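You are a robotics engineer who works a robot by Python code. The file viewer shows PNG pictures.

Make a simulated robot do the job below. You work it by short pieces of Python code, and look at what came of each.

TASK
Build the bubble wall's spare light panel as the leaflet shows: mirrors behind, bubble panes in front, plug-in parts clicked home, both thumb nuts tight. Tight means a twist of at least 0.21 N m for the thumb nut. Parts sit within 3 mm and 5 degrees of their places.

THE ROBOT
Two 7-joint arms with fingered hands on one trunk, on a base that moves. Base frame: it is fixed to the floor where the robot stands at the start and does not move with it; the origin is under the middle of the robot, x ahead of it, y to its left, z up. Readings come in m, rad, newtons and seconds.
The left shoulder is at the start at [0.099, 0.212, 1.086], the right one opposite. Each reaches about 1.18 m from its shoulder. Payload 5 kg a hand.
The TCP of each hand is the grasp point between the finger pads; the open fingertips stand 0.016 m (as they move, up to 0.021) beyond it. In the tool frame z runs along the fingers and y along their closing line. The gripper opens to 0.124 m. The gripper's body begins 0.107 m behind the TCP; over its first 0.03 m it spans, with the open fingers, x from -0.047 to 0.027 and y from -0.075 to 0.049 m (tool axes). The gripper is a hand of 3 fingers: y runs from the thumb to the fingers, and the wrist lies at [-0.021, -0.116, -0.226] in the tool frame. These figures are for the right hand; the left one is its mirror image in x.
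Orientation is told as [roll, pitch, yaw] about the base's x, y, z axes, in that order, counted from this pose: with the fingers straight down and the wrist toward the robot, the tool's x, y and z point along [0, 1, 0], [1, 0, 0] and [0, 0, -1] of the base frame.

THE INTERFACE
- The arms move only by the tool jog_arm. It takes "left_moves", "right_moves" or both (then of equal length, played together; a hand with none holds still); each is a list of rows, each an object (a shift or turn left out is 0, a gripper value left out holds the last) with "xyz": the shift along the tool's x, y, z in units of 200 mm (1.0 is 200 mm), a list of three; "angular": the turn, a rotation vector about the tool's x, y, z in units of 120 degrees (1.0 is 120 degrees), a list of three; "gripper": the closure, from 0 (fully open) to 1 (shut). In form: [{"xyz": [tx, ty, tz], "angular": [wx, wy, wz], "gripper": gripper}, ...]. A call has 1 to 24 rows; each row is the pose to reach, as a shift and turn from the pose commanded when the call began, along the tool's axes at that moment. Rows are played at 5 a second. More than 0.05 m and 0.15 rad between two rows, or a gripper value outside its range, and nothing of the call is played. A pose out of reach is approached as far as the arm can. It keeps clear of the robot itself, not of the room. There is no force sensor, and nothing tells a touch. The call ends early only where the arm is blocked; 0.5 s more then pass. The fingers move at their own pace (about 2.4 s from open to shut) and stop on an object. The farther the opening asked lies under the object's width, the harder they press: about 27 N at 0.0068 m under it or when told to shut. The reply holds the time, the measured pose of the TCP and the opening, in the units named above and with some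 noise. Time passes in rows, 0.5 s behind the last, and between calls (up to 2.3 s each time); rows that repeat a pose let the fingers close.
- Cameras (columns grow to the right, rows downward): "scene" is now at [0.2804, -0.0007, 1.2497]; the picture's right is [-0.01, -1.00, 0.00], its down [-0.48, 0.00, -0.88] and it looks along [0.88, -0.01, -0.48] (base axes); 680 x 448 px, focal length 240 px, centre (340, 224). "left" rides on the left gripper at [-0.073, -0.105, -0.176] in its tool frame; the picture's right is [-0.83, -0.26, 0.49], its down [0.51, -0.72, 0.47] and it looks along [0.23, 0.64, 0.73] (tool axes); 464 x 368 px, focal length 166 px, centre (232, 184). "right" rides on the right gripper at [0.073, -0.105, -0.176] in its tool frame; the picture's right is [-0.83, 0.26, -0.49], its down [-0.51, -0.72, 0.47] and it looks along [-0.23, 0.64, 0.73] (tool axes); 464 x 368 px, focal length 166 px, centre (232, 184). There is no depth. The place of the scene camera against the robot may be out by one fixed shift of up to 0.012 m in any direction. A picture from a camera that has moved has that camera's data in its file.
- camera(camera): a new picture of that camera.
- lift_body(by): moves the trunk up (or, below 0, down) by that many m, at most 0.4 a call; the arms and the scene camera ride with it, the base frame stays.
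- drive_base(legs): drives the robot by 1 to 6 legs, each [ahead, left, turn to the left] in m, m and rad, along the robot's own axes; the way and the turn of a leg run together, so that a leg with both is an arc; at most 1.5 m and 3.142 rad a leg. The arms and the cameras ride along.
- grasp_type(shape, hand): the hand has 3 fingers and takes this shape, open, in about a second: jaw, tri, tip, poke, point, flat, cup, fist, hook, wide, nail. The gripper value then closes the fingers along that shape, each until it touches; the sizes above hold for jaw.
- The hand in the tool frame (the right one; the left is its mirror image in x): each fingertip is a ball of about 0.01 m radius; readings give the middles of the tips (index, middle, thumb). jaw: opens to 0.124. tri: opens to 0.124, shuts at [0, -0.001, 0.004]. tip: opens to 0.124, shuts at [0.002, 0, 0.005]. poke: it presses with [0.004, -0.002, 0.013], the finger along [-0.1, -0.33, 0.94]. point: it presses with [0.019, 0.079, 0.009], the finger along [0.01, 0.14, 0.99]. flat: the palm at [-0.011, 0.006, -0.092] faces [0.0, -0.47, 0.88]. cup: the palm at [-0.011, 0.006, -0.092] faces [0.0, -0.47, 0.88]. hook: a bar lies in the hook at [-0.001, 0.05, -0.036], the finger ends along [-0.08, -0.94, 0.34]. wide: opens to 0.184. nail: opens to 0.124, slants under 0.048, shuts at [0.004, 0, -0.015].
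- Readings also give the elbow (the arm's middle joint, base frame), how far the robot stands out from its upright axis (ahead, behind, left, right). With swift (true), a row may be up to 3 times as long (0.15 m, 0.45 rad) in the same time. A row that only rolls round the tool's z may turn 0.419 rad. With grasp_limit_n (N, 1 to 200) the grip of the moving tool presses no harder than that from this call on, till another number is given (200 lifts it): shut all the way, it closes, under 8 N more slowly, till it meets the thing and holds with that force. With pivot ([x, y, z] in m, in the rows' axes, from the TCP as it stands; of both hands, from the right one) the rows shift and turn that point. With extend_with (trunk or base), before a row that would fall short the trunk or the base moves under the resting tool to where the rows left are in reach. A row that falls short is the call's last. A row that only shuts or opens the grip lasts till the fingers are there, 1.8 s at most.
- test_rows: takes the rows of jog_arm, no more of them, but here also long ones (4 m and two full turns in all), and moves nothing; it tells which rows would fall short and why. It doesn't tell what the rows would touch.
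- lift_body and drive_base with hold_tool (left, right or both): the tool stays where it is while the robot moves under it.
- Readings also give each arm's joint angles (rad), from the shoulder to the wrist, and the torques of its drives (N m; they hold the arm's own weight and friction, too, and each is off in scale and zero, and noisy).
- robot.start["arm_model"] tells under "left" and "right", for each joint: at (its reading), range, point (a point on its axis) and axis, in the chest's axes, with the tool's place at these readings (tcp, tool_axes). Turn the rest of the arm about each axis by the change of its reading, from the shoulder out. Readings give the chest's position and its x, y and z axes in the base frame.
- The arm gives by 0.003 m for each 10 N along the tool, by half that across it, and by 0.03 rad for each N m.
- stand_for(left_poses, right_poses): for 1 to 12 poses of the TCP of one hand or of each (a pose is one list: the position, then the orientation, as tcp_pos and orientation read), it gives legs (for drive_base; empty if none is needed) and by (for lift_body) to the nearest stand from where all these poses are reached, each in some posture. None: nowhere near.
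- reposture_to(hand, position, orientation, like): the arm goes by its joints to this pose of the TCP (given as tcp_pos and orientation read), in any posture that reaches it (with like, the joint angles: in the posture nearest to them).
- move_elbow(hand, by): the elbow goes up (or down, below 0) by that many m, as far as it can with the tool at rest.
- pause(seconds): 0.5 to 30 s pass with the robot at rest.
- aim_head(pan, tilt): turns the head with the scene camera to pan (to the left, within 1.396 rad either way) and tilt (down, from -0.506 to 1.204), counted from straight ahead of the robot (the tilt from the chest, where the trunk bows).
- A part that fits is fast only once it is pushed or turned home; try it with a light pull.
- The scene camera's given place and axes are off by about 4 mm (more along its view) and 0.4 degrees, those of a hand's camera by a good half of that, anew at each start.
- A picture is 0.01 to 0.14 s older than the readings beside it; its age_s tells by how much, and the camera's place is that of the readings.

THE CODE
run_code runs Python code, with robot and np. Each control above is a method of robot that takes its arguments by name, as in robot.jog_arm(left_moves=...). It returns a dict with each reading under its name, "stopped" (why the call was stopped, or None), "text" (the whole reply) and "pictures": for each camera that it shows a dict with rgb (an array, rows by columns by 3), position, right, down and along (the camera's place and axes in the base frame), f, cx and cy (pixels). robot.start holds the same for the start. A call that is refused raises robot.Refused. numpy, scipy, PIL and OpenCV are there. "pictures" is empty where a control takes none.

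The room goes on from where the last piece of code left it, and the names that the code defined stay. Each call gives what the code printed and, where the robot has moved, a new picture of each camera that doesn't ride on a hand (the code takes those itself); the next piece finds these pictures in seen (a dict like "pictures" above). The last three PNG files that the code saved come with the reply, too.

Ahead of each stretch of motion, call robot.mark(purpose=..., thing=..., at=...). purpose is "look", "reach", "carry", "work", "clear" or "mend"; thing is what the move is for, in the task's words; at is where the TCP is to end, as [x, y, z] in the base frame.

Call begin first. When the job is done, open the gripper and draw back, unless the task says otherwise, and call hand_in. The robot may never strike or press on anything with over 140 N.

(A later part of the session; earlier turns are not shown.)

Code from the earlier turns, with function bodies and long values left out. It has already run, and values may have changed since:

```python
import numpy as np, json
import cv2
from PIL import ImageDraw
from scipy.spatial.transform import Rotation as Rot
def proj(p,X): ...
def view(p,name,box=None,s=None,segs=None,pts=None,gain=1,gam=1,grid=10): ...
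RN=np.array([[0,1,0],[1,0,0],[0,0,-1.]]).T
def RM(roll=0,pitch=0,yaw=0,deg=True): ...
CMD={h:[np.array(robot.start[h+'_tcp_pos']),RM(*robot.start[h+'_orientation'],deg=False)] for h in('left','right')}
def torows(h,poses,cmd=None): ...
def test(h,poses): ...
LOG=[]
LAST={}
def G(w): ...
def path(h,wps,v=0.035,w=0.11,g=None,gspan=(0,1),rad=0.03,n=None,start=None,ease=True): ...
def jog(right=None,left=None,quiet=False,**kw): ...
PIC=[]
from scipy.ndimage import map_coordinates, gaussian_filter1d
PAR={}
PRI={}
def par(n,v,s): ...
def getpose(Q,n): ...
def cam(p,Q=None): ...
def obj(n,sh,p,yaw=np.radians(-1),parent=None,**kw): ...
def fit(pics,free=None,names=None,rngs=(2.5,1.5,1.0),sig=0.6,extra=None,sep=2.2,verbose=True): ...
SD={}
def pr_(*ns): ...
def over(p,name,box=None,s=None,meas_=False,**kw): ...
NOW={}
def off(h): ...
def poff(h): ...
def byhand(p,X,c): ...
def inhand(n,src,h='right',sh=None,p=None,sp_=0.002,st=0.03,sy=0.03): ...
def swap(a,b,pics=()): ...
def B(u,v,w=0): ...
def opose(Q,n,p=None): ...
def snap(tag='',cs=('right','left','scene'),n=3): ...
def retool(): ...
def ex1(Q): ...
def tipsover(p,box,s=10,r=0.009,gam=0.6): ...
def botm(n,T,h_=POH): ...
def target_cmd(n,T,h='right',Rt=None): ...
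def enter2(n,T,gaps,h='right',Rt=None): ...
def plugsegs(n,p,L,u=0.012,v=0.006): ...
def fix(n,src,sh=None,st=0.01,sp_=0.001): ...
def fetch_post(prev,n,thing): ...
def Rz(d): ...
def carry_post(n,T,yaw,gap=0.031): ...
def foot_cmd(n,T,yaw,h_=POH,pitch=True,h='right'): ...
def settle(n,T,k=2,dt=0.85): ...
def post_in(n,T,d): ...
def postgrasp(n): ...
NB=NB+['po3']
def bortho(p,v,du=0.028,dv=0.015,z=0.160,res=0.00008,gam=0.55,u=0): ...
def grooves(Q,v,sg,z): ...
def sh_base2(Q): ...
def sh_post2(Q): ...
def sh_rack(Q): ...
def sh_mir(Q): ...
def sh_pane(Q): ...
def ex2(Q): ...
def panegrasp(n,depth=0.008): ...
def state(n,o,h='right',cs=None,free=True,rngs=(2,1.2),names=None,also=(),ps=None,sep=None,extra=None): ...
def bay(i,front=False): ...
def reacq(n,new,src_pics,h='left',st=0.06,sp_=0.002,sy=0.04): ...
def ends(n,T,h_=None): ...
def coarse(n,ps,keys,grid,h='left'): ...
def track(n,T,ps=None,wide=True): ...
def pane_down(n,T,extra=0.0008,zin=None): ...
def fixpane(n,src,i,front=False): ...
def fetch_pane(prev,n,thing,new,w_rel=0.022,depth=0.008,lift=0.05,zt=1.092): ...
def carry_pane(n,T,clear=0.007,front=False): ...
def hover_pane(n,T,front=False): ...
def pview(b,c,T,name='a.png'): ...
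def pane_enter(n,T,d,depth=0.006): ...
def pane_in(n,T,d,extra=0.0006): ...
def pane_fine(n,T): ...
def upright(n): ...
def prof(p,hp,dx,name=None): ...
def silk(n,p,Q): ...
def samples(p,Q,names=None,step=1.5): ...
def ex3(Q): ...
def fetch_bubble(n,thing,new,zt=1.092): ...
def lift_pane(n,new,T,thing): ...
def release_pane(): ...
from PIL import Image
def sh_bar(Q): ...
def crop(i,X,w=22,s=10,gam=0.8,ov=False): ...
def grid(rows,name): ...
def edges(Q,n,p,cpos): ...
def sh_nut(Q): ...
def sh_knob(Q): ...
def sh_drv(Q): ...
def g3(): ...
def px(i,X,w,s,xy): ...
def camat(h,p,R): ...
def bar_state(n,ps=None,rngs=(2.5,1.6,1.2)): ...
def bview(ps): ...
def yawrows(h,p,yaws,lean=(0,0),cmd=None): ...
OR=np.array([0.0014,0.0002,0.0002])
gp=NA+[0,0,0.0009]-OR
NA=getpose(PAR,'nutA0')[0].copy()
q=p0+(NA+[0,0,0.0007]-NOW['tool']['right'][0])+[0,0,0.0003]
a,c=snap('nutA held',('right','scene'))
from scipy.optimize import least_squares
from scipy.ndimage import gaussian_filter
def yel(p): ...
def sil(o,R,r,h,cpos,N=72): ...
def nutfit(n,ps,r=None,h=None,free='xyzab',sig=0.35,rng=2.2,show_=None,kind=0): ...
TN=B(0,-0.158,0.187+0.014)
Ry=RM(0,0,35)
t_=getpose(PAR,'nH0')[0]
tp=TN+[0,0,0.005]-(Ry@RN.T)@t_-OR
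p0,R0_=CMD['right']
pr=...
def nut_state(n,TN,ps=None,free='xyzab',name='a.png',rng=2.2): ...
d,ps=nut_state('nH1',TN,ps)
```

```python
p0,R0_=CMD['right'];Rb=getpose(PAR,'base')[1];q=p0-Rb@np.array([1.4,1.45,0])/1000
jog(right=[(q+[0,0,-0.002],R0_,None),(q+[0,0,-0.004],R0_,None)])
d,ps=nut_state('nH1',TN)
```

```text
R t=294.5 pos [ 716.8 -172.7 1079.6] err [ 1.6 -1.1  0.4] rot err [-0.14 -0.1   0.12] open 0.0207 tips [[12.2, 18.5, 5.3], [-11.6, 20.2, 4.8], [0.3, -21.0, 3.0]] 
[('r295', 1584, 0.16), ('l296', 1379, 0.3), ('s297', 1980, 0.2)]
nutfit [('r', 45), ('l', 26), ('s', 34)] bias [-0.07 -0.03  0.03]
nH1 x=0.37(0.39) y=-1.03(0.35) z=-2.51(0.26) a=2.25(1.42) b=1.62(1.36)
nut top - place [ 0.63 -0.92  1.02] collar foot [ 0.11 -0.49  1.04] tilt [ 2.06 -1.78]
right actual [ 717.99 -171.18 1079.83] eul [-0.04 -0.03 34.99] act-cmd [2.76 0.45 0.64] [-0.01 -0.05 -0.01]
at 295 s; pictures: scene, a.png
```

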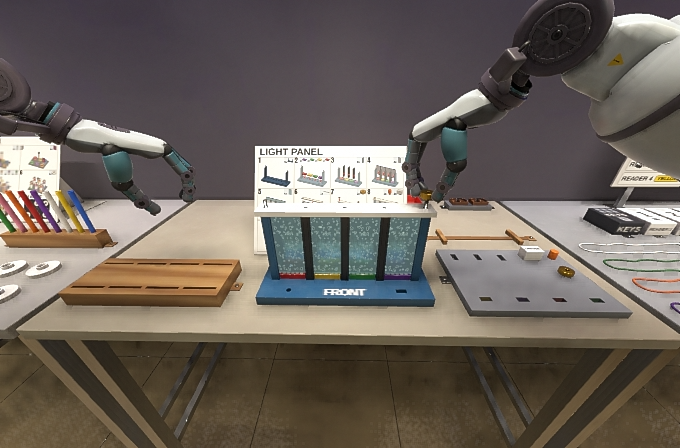

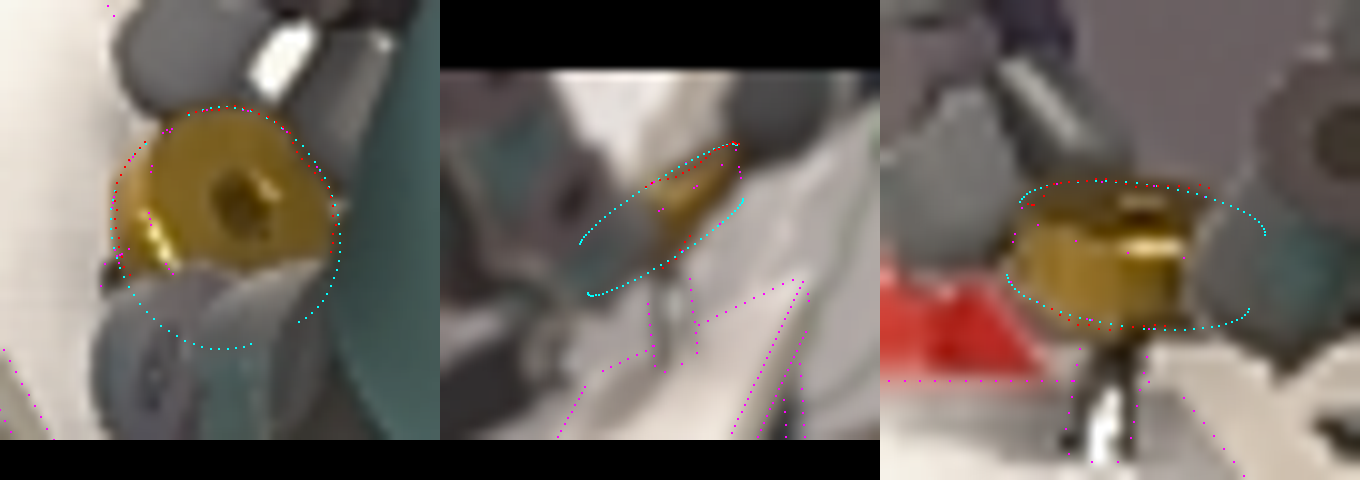

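```python
p0,R0_=CMD['right'];l0=off('right')[0][2];q=p0+[-0.0001,0.0005,0]
jog(right=[(q+[0,0,z],R0_,None) for z in(-0.001,-0.0025,-0.004,-0.005)])
d,ps=nut_state('nH1',TN);print('lag change',(off('right')[0][2]-l0)*1000,LAST['r']['right_joint torques'],LOG[-2][0]['right_joint torques'])
```

```text
R t=295.6 pos [ 717.9 -171.4 1075.1] err [ 2.8 -0.3  0.9] rot err [-0.14 -0.1   0.12] open 0.0207 tips [[12.2, 18.5, 5.3], [-11.6, 20.2, 4.8], [0.3, -21.0, 3.0]] 
[('r298', 1600, 0.19), ('l299', 1379, 0.29), ('s300', 1982, 0.2)]
nutfit [('r', 42), ('l', 25), ('s', 39)] bias [-0.09 -0.03  0.06]
nH1 x=0.21(0.38) y=-1.04(0.35) z=-1.81(0.27) a=2.12(1.44) b=1.34(1.34)
nut top - place [ 0.96 -1.04 -3.62] collar foot [ 0.54 -0.62 -3.6 ] tilt [ 1.69 -1.73]
right actual [ 718.45 -171.21 1074.49] eul [-0.07 -0.11 34.99] act-cmd [ 3.32 -0.08  0.3 ] [ 0.   -0.13 -0.01]
lag change -0.3418869027045357 [42.86, -3.96, 20.07, -1.11, -0.18, -0.96, -0.41] [43.8, -3.06, 20.89, -2.32, -0.3, -1.01, -0.52]
at 296 s; pictures: scene, a.png
```

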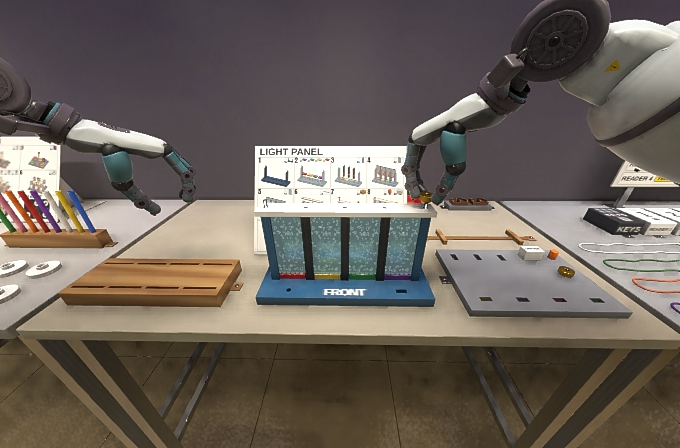

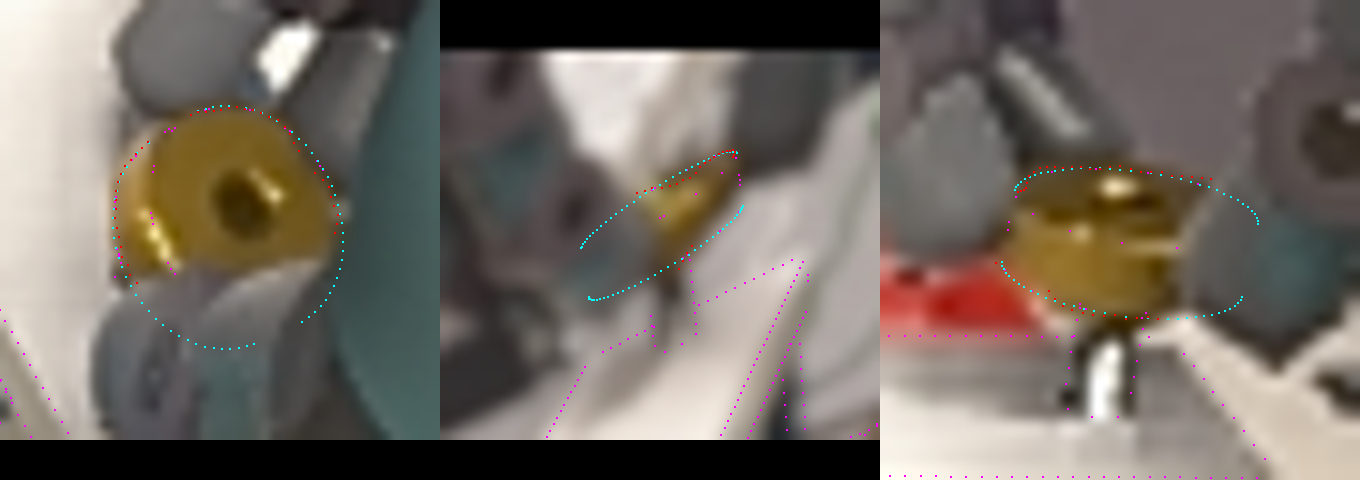

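```python
p0,R0_=CMD['right'];l0=off('right')[0][2];q=p0+[-0.0004,0.0003,0]
jog(right=[(q+[0,0,z],R0_,None) for z in(-0.0015,-0.003,-0.004)])
d,ps=nut_state('nH1',TN);print('lag change',(off('right')[0][2]-l0)*1000,LAST['r']['right_joint torques'],LOG[-2][0]['right_joint torques'])
```

```text
R t=296.3 pos [ 717.1 -172.  1071.2] err [ 2.4 -1.2  1. ] rot err [-0.09 -0.07  0.01] open 0.0208 tips [[12.2, 18.5, 5.3], [-11.6, 20.2, 4.8], [0.3, -21.0, 3.0]] 
[('r301', 1606, 0.2), ('l302', 1368, 0.3), ('s303', 1977, 0.21)]
nutfit [('r', 43), ('l', 18), ('s', 41)] bias [-0.09 -0.04  0.07]
nH1 x=0.34(0.40) y=-1.52(0.35) z=-2.24(0.28) a=0.41(1.61) b=0.78(1.39)
nut top - place [ 0.7  -0.71 -7.3 ] collar foot [ 0.52 -0.68 -7.3 ] tilt [ 0.72 -0.14]
right actual [ 717.81 -170.56 1071.23] eul [-0.13 -0.08 34.97] act-cmd [3.08 0.27 1.04] [-0.06 -0.14 -0.03]
lag change 0.7407998595450049 [42.12, -5.64, 20.62, -1.24, 0.33, -1.13, -0.34] [42.86, -3.96, 20.07, -1.11, -0.18, -0.96, -0.41]
at 296 s; pictures: scene, a.png
```

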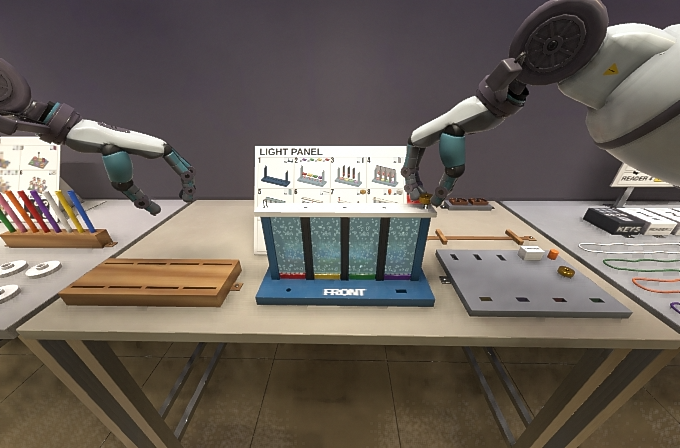

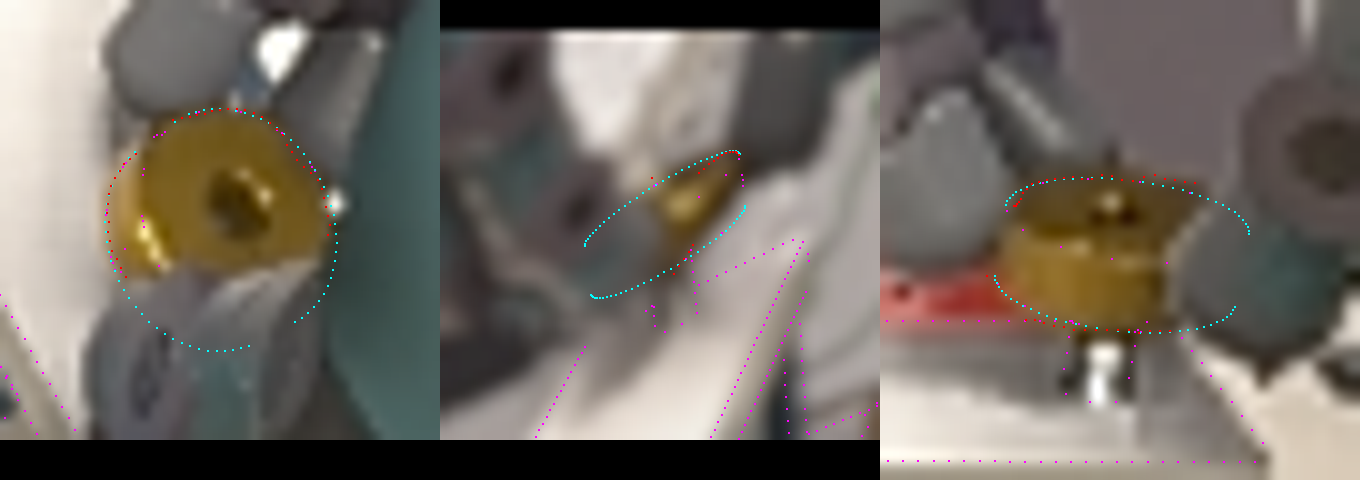

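```python
p0,R0_=CMD['right'];q=p0+[-0.0002,0.0002,0]
jog(right=[(q+[0,0,z],R0_,None) for z in(-0.0013,-0.0025)])
d,ps=nut_state('nH1',TN);print('lag',(off('right')[0][2])*1000,LAST['r']['right_joint torques'],LOG[-2][0]['right_joint torques'])
```

```text
R t=297.0 pos [ 717.1 -172.1 1066.8] err [ 2.6 -1.5 -0.9] rot err [-0.09 -0.07  0.01] open 0.0212 tips [[12.2, 18.5, 5.3], [-11.6, 20.2, 4.8], [0.3, -21.0, 3.0]] 
[('r304', 1616, 0.22), ('l305', 1366, 0.3), ('s306', 1968, 0.21)]
nutfit [('r', 45), ('l', 26), ('s', 43)] bias [-0.14 -0.12  0.07]
nH1 x=0.41(0.39) y=-1.93(0.34) z=-2.32(0.29) a=2.68(1.47) b=0.41(1.42)
nut top - place [  0.87  -1.11 -10.33] collar foot [  0.63  -0.51 -10.31] tilt [ 0.92 -2.45]
right actual [ 717.68 -170.66 1068.29] eul [-0.11 -0.07 34.95] act-cmd [ 3.15 -0.03  0.6 ] [-0.05 -0.12 -0.05]
lag 0.6014143224408741 [42.49, -5.98, 20.03, -1.38, 0.46, -1.32, -0.33] [42.12, -5.64, 20.62, -1.24, 0.33, -1.13, -0.34]
at 297 s; pictures: scene, a.png
```

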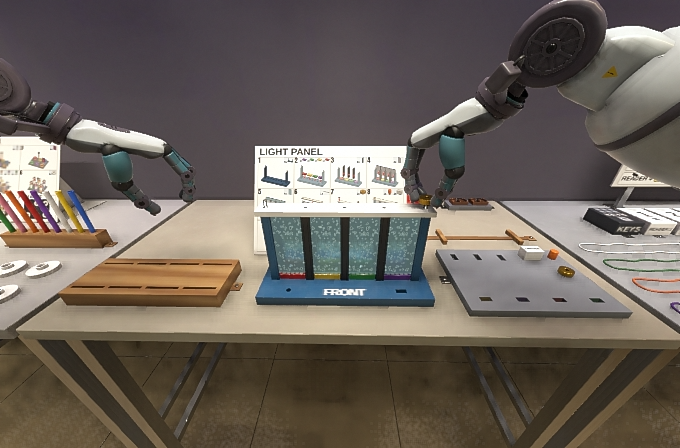

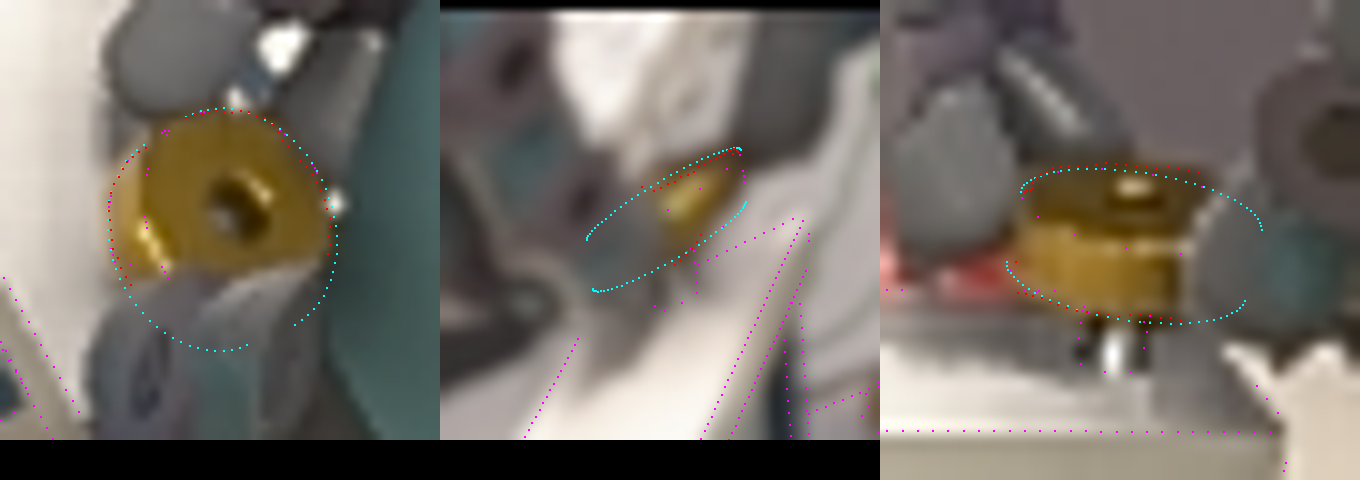

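```python
p0,R0_=CMD['right'];q=p0+[-0.0002,0.0002,0]
jog(right=[(q+[0,0,z],R0_,None) for z in(-0.0015,-0.003,-0.004)])
d,ps=nut_state('nH1',TN);print('lag',(off('right')[0][2])*1000,LAST['r']['right_joint torques'],LOG[-2][0]['right_joint torques'])
```

```text
R t=298.0 pos [ 716.5 -172.3 1064.7] err [ 2.2 -1.9  1. ] rot err [-0.03 -0.16  0.01] open 0.0207 tips [[12.0, 16.8, 5.2], [-11.6, 20.2, 4.8], [-0.7, -22.5, 3.0]] 
[('r307', 1635, 0.17), ('l308', 1376, 0.28), ('s309', 1964, 0.21)]
nutfit [('r', 43), ('l', 26), ('s', 45)] bias [-0.11 -0.1  -0.04]
nH1 x=0.05(0.37) y=-2.32(0.34) z=-2.08(0.28) a=2.73(1.39) b=0.24(1.37)
nut top - place [  1.11  -2.01 -13.47] collar foot [  0.91  -1.38 -13.45] tilt [ 0.77 -2.6 ]
right actual [ 717.98 -171.05 1064.9 ] eul [-0.07 -0.11 34.99] act-cmd [ 3.65 -0.61  1.21] [ 0.01 -0.13 -0.01]
lag 1.2126627139574797 [41.91, -5.56, 20.92, 0.37, 0.92, -1.18, -0.3] [42.49, -5.98, 20.03, -1.38, 0.46, -1.32, -0.33]
at 298 s; pictures: scene, a.png
```

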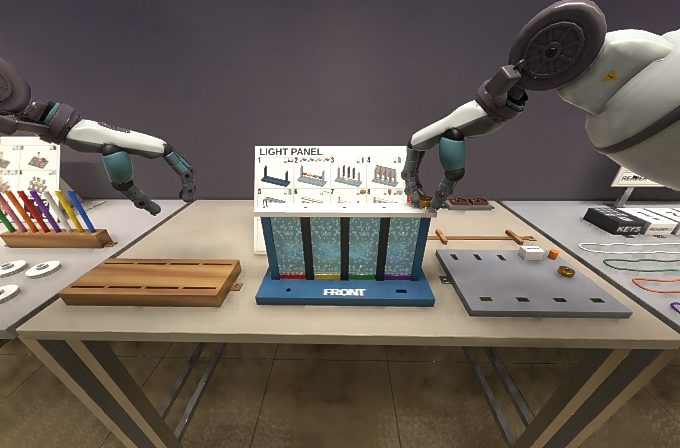

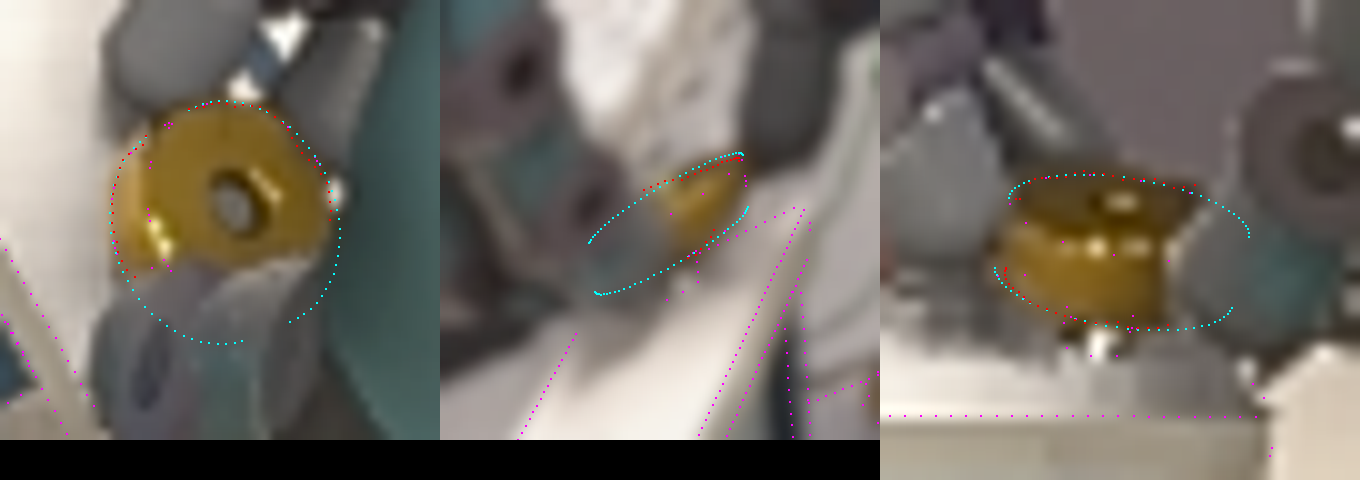

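```python
S_=np.array([0.7188,-0.1720]);tin=np.array([0.0,-0.0008])
OFFY={35:(2.8,0.4),0:(2.2,0.0),-300:(2.0,0.0)}
def offy(y):
    k=sorted(OFFY);return np.array([np.interp(y,k,[OFFY[i][j] for i in k]) for j in(0,1)])/1000
def npose(y,z,S=None):
    S=S_ if S is None else S;R=RM(0,0,y);return np.r_[S-((R@RN.T)[:2,:2]@tin)-offy(y),z],R
YW={'y':35.}
def turn(y1,z1,step=8.4,g=None,ease=True):
    y0=YW['y'];z0=CMD['right'][0][2];n=int(np.ceil(abs(y1-y0)/step+(1 if ease else 0)));wt=np.ones(n)
    if ease and n>2: wt[0]=0.5;wt[-1]=0.5
    t=np.cumsum(wt)/wt.sum();YW['y']=y1
    return [npose(y0+(y1-y0)*s,z0+(z1-z0)*s)+(g,) for s in t]
_torows=torows
def torows(h,poses,cmd=None):
    "as before, but a turn of more than half a circle keeps its sense"
    rows=_torows(h,poses,cmd);prev=np.zeros(3)
    for r in rows:
        a=np.radians(120)*np.array(r['angular']);n=np.linalg.norm(a)
        if n>1e-6:
            alt=a*(1-2*np.pi/n)
            if np.linalg.norm(alt-prev)<np.linalg.norm(a-prev): a=alt
        prev=a;r['angular']=[float(v) for v in a/np.radians(120)]
    return rows
robot.mark(purpose='work',thing='thumb nut',at=[0.7188,-0.172,1.061])
z=CMD['right'][0][2]
jog(right=[npose(35,z-0.001)+(None,)]+turn(-45,z-0.0016))
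d,ps=nut_state('nH1',TN);print('lag',(off('right')[0][2])*1000,LAST['r']['right_joint torques'],LAST['r']['right_joint angles'])
```

```text
R t=300.9 pos [ 717.8 -171.5 1064.4] err [ 0.6 -0.1  2.3] rot err [-0.2  -0.45  0.08] open 0.0201 tips [[13.0, 18.0, 4.7], [-11.6, 20.2, 4.8], [2.5, -20.7, 3.6]] 
[('r310', 1274, 0.17), ('l311', 1341, 0.32), ('s312', 1962, 0.22)]
nutfit [('r', 38), ('l', 21), ('s', 16)] bias [ 0.02 -0.03 -0.02]
nH1 x=0.13(0.53) y=-0.79(0.40) z=-1.99(0.51) a=2.08(1.90) b=1.53(1.64)
nut top - place [ -1.65  -1.3  -13.52] collar foot [ -1.25  -0.77 -13.5 ] tilt [-1.7  -2.15]
right actual [ 717.06 -171.5  1064.77] eul [  0.23  -0.37 -45.02] act-cmd [-0.13 -0.07  2.69] [-0.1  -0.43 -0.02]
lag 2.686422695397317 [41.6, -8.05, 17.3, -2.94, -0.45, -0.06, -0.58] [2.532, 0.74, -1.527, 1.97, -1.866, 1.97, -1.271]
at 301 s; pictures: scene, a.png
```

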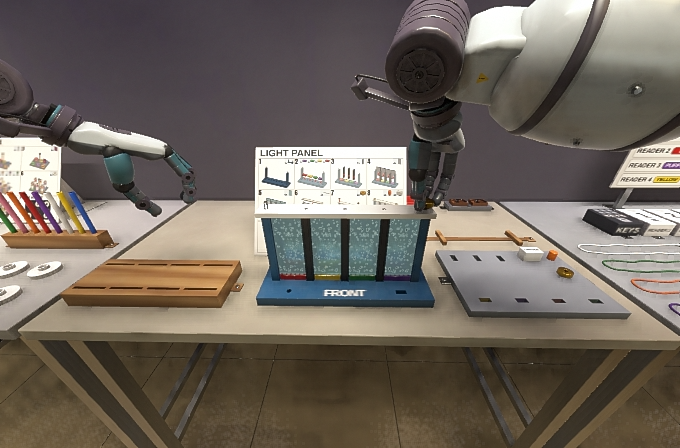

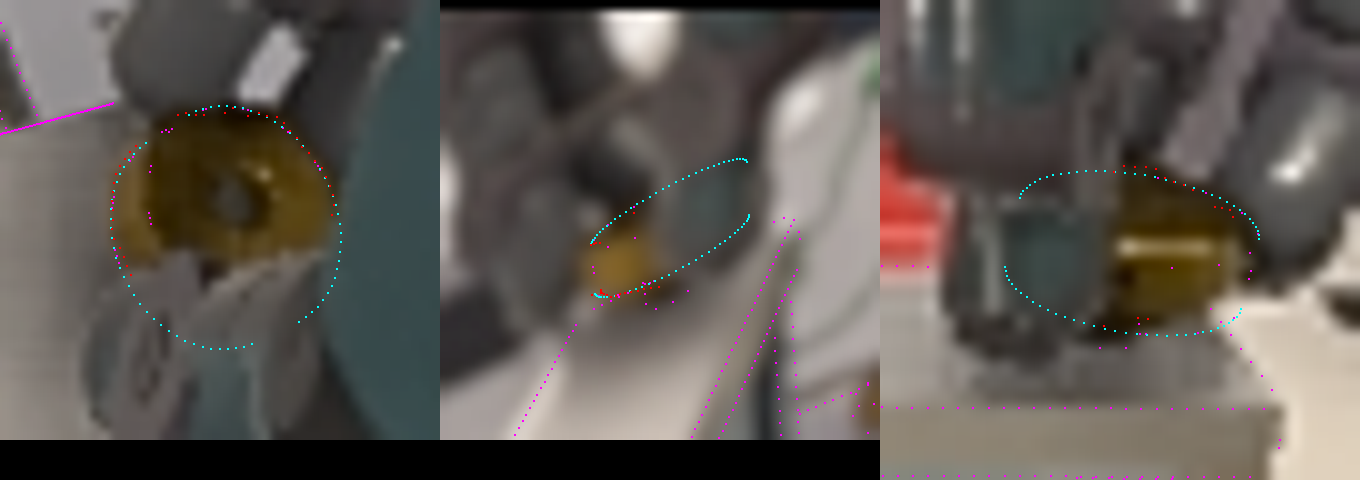

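```python
def basecheck(ps,keep=False):
    old={k:(PAR['base.'+k],PRI['base.'+k]) for k in 'xyzabc'};op={k:PAR[k] for k in PAR if any(k.startswith('pic%d.'%p['id']) for p in ps)}
    for k in 'xyz': PRI['base.'+k]=(PAR['base.'+k],0.002 if k!='z' else 0.0004)
    for k in 'abc': PRI['base.'+k]=(PAR['base.'+k],0.01)
    fit(ps,free=['base']+['pic%d'%p['id'] for p in ps],names=['bar','tray','rack','b1','b2','b3','b4','drv0']+NB,rngs=(2,1.2),sep=1.3,verbose=False)
    print('base moved',{k:round((PAR['base.'+k]-old[k][0])*(1000 if k in 'xyz' else 57.3),2) for k in 'xyzabc'},'studs',np.round(B(0,-0.1582,0.187)*1000,2),np.round(B(0,0.1582,0.187)*1000,2))
    if not keep:
        for k in 'xyzabc': PAR['base.'+k]=old[k][0]
        PAR.update(op)
    for k in 'xyzabc': PRI['base.'+k]=old[k][1]
byid={p['id']:p for p in PIC}
for i in (281,292,301,307,310): basecheck([byid[i],byid[i+1],byid[i+2]])
view(ps[0],'a.png',None,3,gam=0.7)
```

```text
base moved {'x': np.float64(0.06), 'y': np.float64(-0.07), 'z': np.float64(-0.06), 'a': np.float64(-0.0), 'b': np.float64(-0.04), 'c': np.float64(0.01)} studs [ 718.21 -171.14 1062.25] [ 724.59  145.19 1062.22]
base moved {'x': np.float64(0.11), 'y': np.float64(-0.08), 'z': np.float64(-0.15), 'a': np.float64(-0.02), 'b': np.float64(-0.07), 'c': np.float64(-0.03)} studs [ 718.08 -171.11 1062.19] [ 724.68  145.22 1062.09]
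base moved {'x': np.float64(0.03), 'y': np.float64(-0.01), 'z': np.float64(-0.01), 'a': np.float64(-0.0), 'b': np.float64(-0.06), 'c': np.float64(-0.03)} studs [ 718.05 -171.09 1062.29] [ 724.64  145.25 1062.28]
base moved {'x': np.float64(0.21), 'y': np.float64(-0.15), 'z': np.float64(-0.19), 'a': np.float64(0.01), 'b': np.float64(-0.01), 'c': np.float64(-0.01)} studs [ 718.42 -171.26 1062.09] [ 724.9   145.08 1062.12]
base moved {'x': np.float64(0.13), 'y': np.float64(-0.06), 'z': np.float64(-0.13), 'a': np.float64(-0.02), 'b': np.float64(0.12), 'c': np.float64(-0.01)} studs [ 718.78 -171.09 1062.21] [ 725.25  145.24 1062.1 ]
at 301 s; pictures: a.png
```

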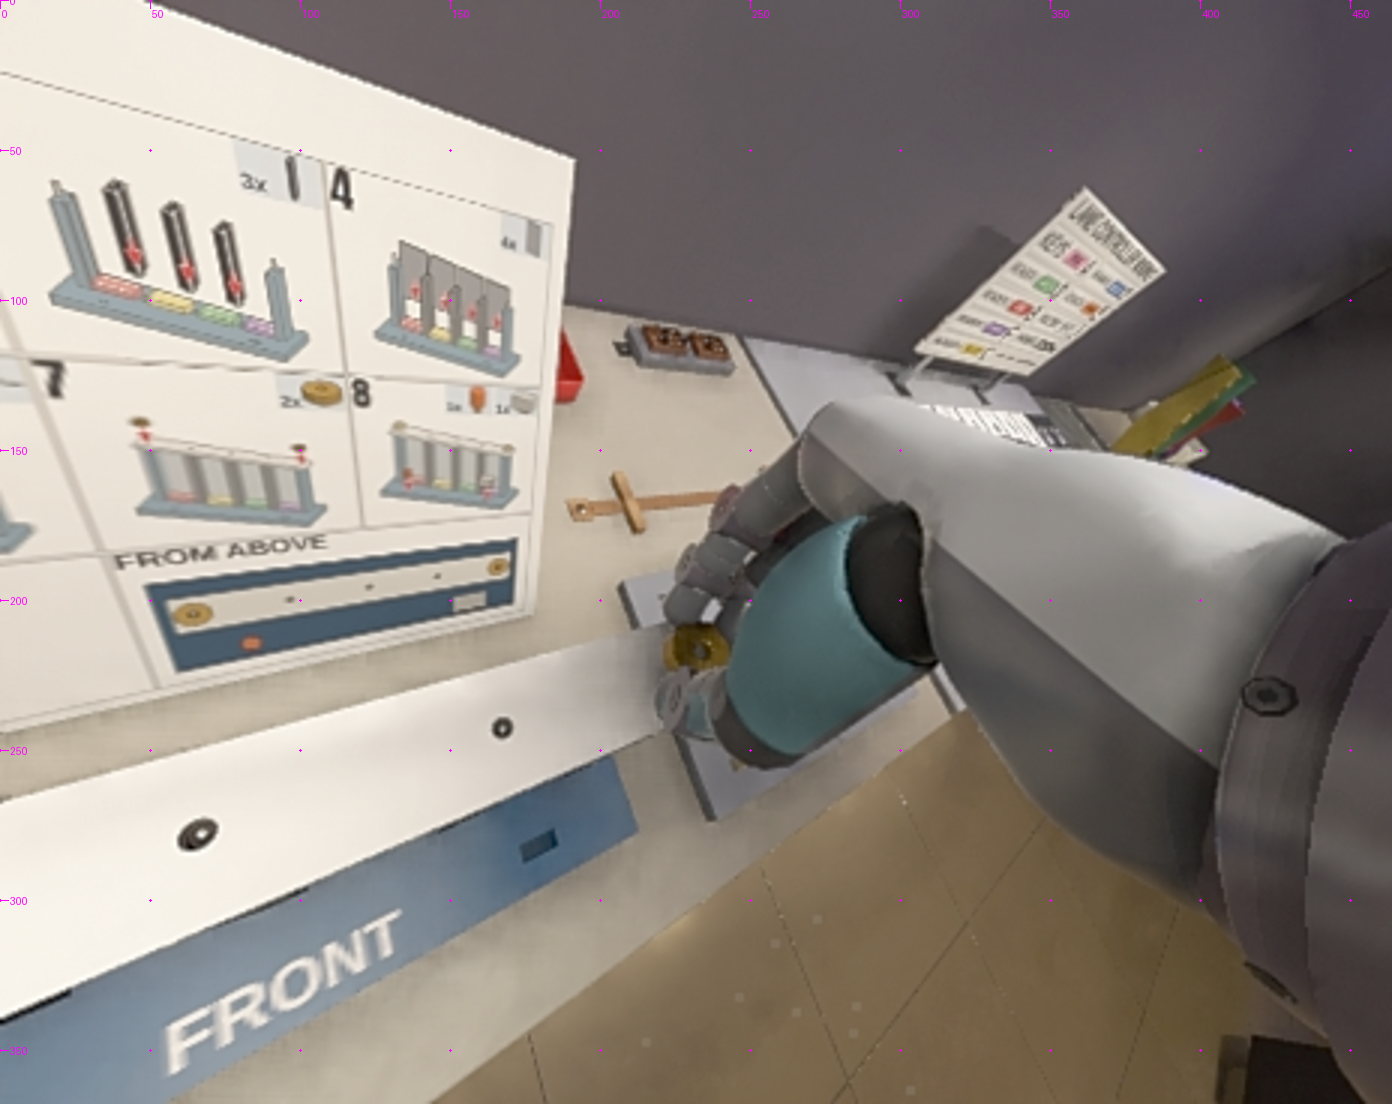

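```python
OFFY={35:(2.8,0.4),0:(2.0,0.0),-45:(1.2,0.0),-300:(1.2,0.0)};S_=np.array([0.7186,-0.1716])
z=CMD['right'][0][2]
jog(right=turn(-165,z-0.0002))
d,ps=nut_state('nH1',TN);print('lag',(off('right')[0][2])*1000,LAST['r']['right_joint torques'],LAST['r']['right_joint angles'],LAST['r']['right_elbow'])
```

```text
R t=304.6 pos [ 720.7 -175.  1063.3] err [ 3.1 -2.6  1.4] rot err [-0.24  0.23 -0.3 ] open 0.0202 tips [[13.1, 17.3, 3.9], [-12.1, 18.9, 5.3], [1.2, -21.5, 2.9]] 
[('r313', 1113, 0.32), ('l314', 1365, 0.27), ('s315', 1976, 0.23)]
nutfit [('r', 38), ('l', 24), ('s', 31)] bias [-0.09 -0.13 -0.16]
nH1 x=0.56(0.44) y=-0.05(0.32) z=-1.14(0.31) a=-1.38(1.65) b=0.51(1.65)
nut top - place [ -0.37  -0.75 -13.46] collar foot [ -0.26  -0.49 -13.46] tilt [-0.5  -1.08]
right actual [ 718.45 -171.53 1063.96] eul [   0.19   -0.22 -165.25] act-cmd [0.85 0.84 2.08] [-0.24  0.16 -0.25]
lag 2.0802637564283355 [51.03, -10.2, 16.93, -5.48, 1.82, 0.22, -0.71] [2.826, 0.433, -2.176, 1.361, -0.661, 2.011, 0.496] [0.4728, -0.3879, 1.3318]
at 305 s; pictures: scene, a.png
```

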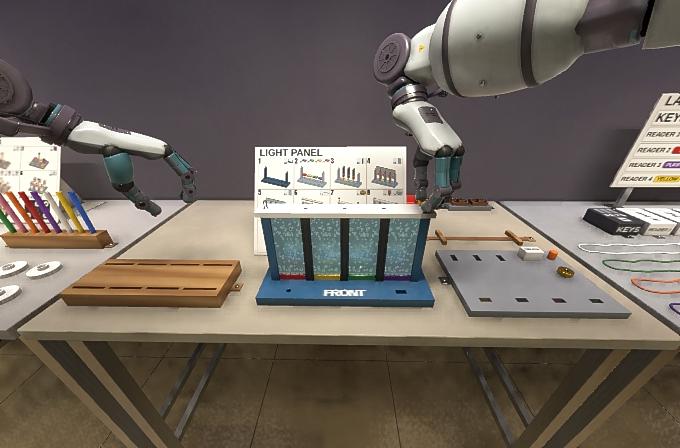

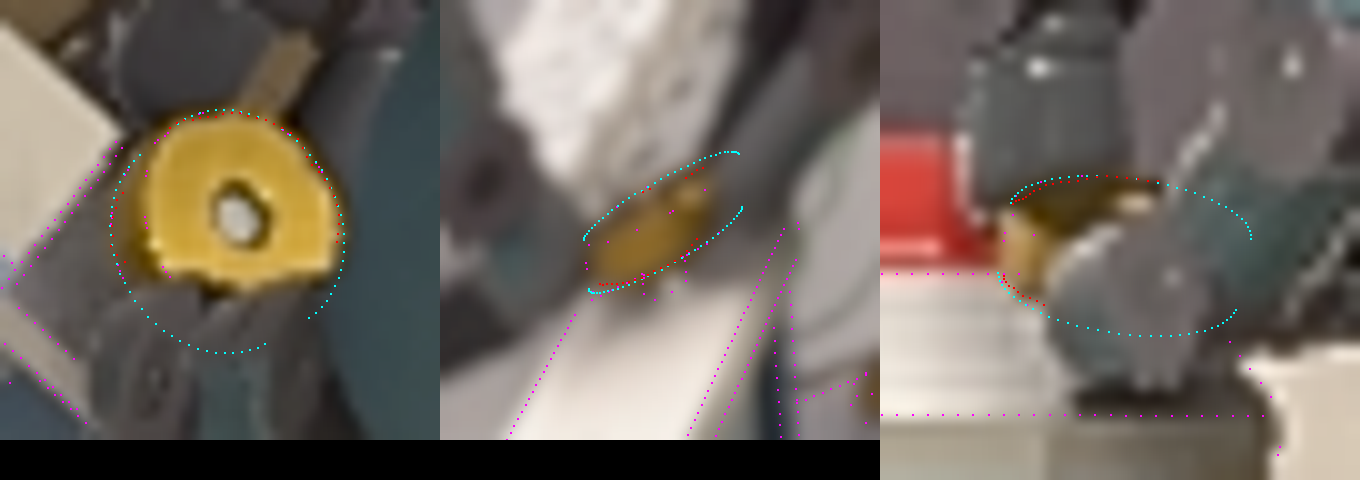

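```python
z=CMD['right'][0][2]
jog(right=turn(-280,z-0.0004))
d,ps=nut_state('nH1',TN);print('lag',(off('right')[0][2])*1000,LAST['r']['right_joint torques'],LAST['r']['right_joint angles'],LAST['r']['right_elbow'])
```

```text
R t=307.9 pos [ 717.8 -172.4 1063.1] err [ 1.2 -0.9  1.6] rot err [ 0.07  0.39 -0.07] open 0.0187 tips [[11.8, 16.4, 5.1], [-12.1, 18.9, 5.3], [-1.5, -21.7, 3.7]] 
[('r316', 988, 0.33), ('l317', 1345, 0.27), ('s318', 1954, 0.23)]
nutfit [('r', 41), ('l', 7), ('s', 35)] bias [-0.07 -0.01 -0.  ]
nH1 x=-0.32(0.40) y=-2.33(0.38) z=-1.60(0.36) a=0.53(1.56) b=1.97(1.64)
nut top - place [  1.54  -0.39 -14.48] collar foot [  1.1   -0.74 -14.47] tilt [1.83 1.41]
right actual [ 717.58 -170.58 1063.43] eul [ 0.35  0.06 79.89] act-cmd [0.97 0.88 1.94] [ 0.    0.36 -0.11]
lag 1.9425995663084894 [40.59, -15.04, 19.82, -2.79, 1.13, -1.24, -0.51] [2.693, 0.92, -1.817, 1.714, -0.866, 1.164, 2.463] [0.3819, -0.5723, 1.2338]
at 308 s; pictures: scene, a.png
```

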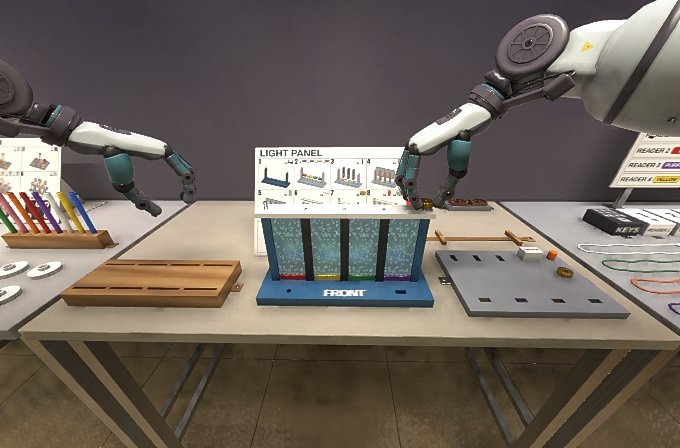

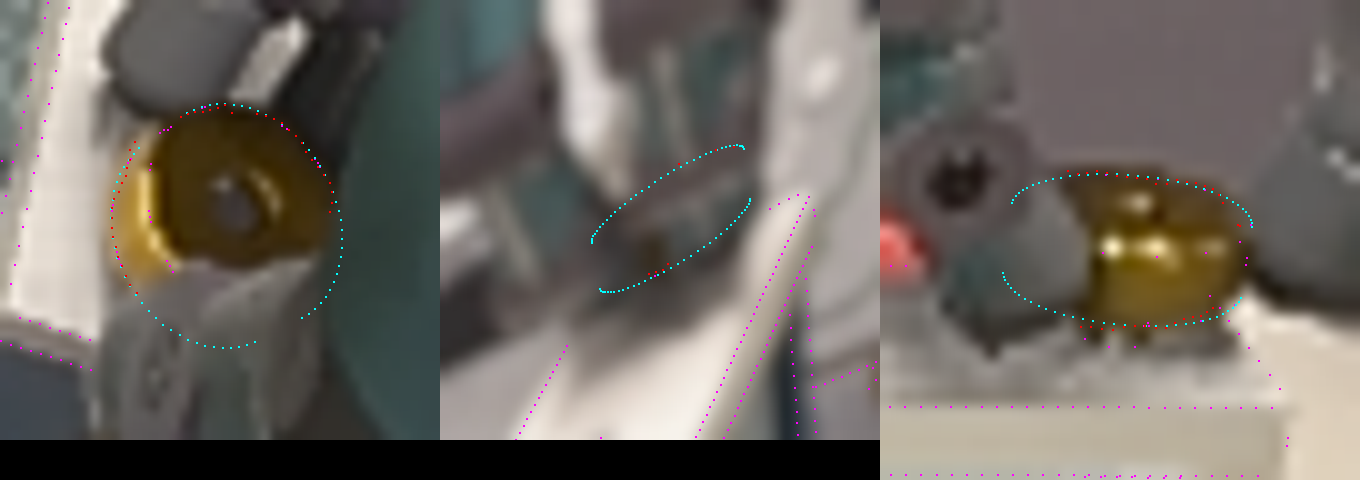

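```python
def back(y1,z,step=17.,op=0.046,op2=0.036,S=None):
    y0=YW['y'];p0,R0_=CMD['right'];pe,_=npose(y1,z,S);pm=np.r_[(p0[:2]+pe[:2])/2,z+0.0008]
    rows=[(np.r_[p0[:2],z+0.0005],R0_,G(0.030)),(pm,RM(0,0,y0+4),G(0.040))]
    n=int(np.ceil((y1-y0-8)/step+1));wt=np.ones(n);wt[0]=0.6;wt[-1]=0.6;t=np.cumsum(wt)/wt.sum()
    rows+=[(pm,RM(0,0,y0+4+(y1-y0-8)*s),G(op) if k<n-2 else G(0.042)) for k,s in enumerate(t)]+[(pe,RM(0,0,y1),G(op2))]
    YW['y']=y1;return rows
OFFY={35:(2.6,0.3),0:(2.0,0.0),-45:(1.0,0.0),-165:(1.0,0.4),-280:(0.6,0.8)}
robot.mark(purpose='work',thing='thumb nut',at=[0.7186,-0.1716,1.063])
rows=back(35,1.0628);print(len(rows));jog(right=rows)
obj('nutR',sh_nut,(0,-0.1582,0.1865),yaw=0,parent='base',sp_=0.001,st=0.01,sy=1e-5,sz=0.003);swap('nH1','nutR')
TR=B(0,-0.1582,0.184)
d,ps=nut_state('nutR',TR);print(LAST['r']['right_joint torques'],LAST['r']['right_joint angles'])
```

```text
23
R t=312.9 pos [ 716.8 -172.1 1062.2] err [ 1.3 -0.9 -0.6] rot err [ 0.08 -0.01  0.07] open 0.0364 tips [[11.8, 28.2, 3.4], [-12.4, 25.4, 3.8], [0.8, -26.1, 2.9]] 
[('r319', 1625, 0.19), ('l320', 1337, 0.32), ('s321', 1959, 0.21)]
nutfit [('r', 36), ('l', 23), ('s', 50)] bias [-0.08 -0.18 -0.12]
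nutR x=0.79(0.38) y=-159.45(0.30) z=187.07(0.29) a=0.23(0.54) b=0.10(0.55)
nut top - place [ 0.79 -1.25  3.07] collar foot [ 0.77 -1.19  3.07] tilt [ 0.09 -0.23]
right actual [ 718.5  -170.52 1062.9 ] eul [-0.05 -0.11 35.  ] act-cmd [2.96 0.73 0.1 ] [ 0.02 -0.12  0.  ]
[40.35, -10.56, 22.28, -4.39, -0.18, -1.09, -0.44] [2.525, 1.0, -1.52, 1.957, -1.527, 1.199, -2.74]
at 313 s; pictures: scene, a.png
```

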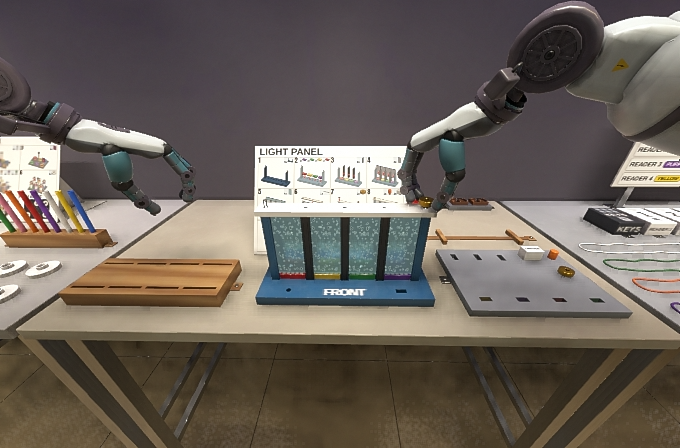

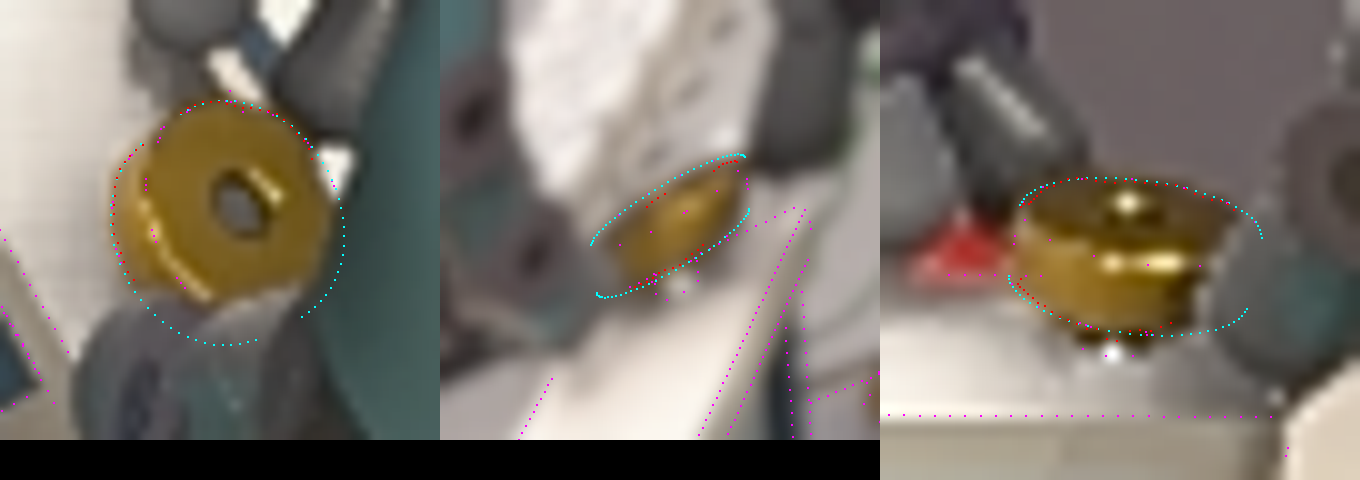

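```python
HIST=[ps]
def wrench_note():
    o=off('right');print('act-cmd',np.round(o[0]*1000,2),'yaw lag %.2f deg'%np.degrees(Rot.from_matrix(o[1]).as_rotvec()[2]),'tq',LAST['r']['right_joint torques'],'tips',np.round(np.array(LAST['r']['right_fingertips'])*1000,1).tolist())
z=CMD['right'][0][2]
rows=[npose(35,z)+(1.0,)]+turn(-280,z-0.0016)
jog(right=rows)
d,ps=nut_state('nutR',TR);wrench_note()
```

```text
R t=322.2 pos [ 715.8 -172.9 1061.7] err [-1.4 -0.6  0.5] rot err [-0.07  0.25  0.27] open 0.0188 tips [[12.3, 15.3, 5.1], [-12.0, 18.6, 3.6], [0.8, -23.3, 3.7]] 
[('r322', 981, 0.37), ('l323', 1345, 0.29), ('s324', 1963, 0.2)]
nutfit [('r', 40), ('l', 5), ('s', 31)] bias [-0.11  0.02 -0.01]
nutR x=1.13(0.37) y=-159.02(0.39) z=185.59(0.39) a=-0.10(0.56) b=0.02(0.55)
nut top - place [ 1.13 -0.82  1.59] collar foot [ 1.13 -0.84  1.59] tilt [0.03 0.1 ]
right actual [ 717.15 -170.43 1061.91] eul [ 0.21  0.08 80.16] act-cmd [-0.07  1.83  0.71] [-0.04  0.22  0.16]
act-cmd [-0.07  1.83  0.71] yaw lag 0.16 deg tq [44.74, -13.04, 22.29, -5.35, 0.07, -1.24, -0.66] tips [[12.3, 15.3, 5.1], [-12.0, 18.6, 3.6], [0.8, -23.3, 3.7]]
at 322 s; pictures: scene, a.png
```

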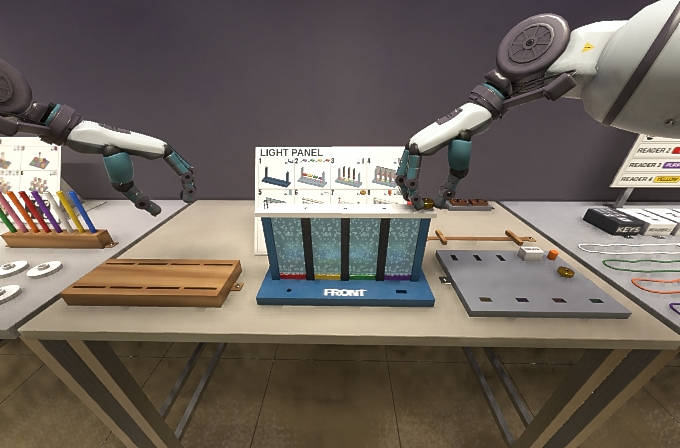

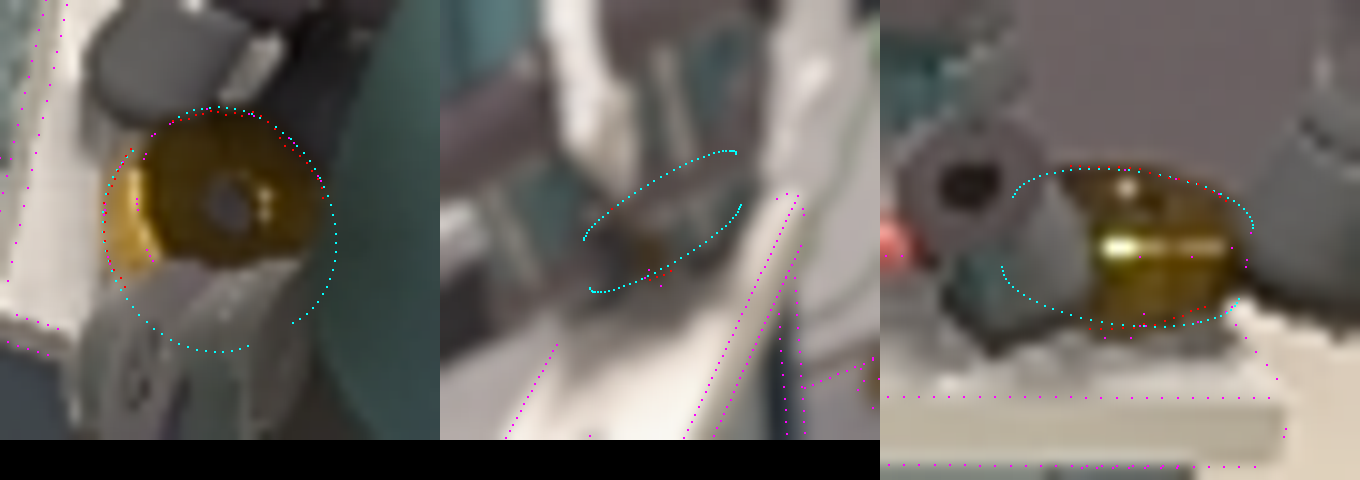

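```python
HIST.append(ps)
jog(right=back(35,1.0618))
d,ps=nut_state('nutR',TR);wrench_note();HIST.append(ps)
def cmpv(pss,X,name='b.png',cams=(0,2,1)):
    rows=[]
    for k in cams:
        r=[]
        for q in pss:
            p=q[k];c=cam(p);u=proj(c,X)[0];wd=18 if k!=2 else 12;S=360/(2*wd)
            M=np.array([[1/S,0,u[0]-wd-0.5+0.5/S],[0,1/S,u[1]-wd-0.5+0.5/S]],np.float32)
            im=cv2.warpAffine(p['rgb'],M,(360,360),flags=cv2.INTER_CUBIC|cv2.WARP_INVERSE_MAP);im=Image.fromarray((255*(im/255.)**0.75).astype(np.uint8));d_=ImageDraw.Draw(im);d_.line([(0,180),(30,180)],fill=(255,0,255));d_.line([(330,180),(360,180)],fill=(255,0,255));r.append(im)
        rows.append(r)
    grid(rows,name)
byid={p['id']:p for p in PIC}
cmpv([[byid[307],byid[308],byid[309]],HIST[0],HIST[2]],B(0,-0.1582,0.18))
```

```text
R t=327.2 pos [ 716.4 -170.5 1063.6] err [0.9 0.7 1.8] rot err [ 0.17  0.05 -0.28] open 0.0382 tips [[13.0, 26.5, 5.1], [-11.3, 28.4, 3.8], [-0.4, -26.6, 2.1]] 
[('r325', 1634, 0.2), ('l326', 1341, 0.29), ('s327', 1963, 0.21)]
nutfit [('r', 33), ('l', 12), ('s', 53)] bias [-0.09 -0.05 -0.09]
nutR x=0.38(0.42) y=-159.49(0.29) z=186.49(0.32) a=0.08(0.55) b=0.13(0.55)
nut top - place [ 0.38 -1.29  2.49] collar foot [ 0.35 -1.27  2.49] tilt [ 0.13 -0.08]
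right actual [ 718.14 -170.19 1062.99] eul [ 0.07 -0.15 34.72] act-cmd [2.6  1.05 1.19] [ 0.15 -0.08 -0.28]
act-cmd [2.6  1.05 1.19] yaw lag -0.28 deg tq [40.93, -10.43, 21.81, -3.85, -0.23, -1.04, -0.4] tips [[13.0, 26.5, 5.1], [-11.3, 28.4, 3.8], [-0.4, -26.6, 2.1]]
at 327 s; pictures: scene, a.png, b.png
```

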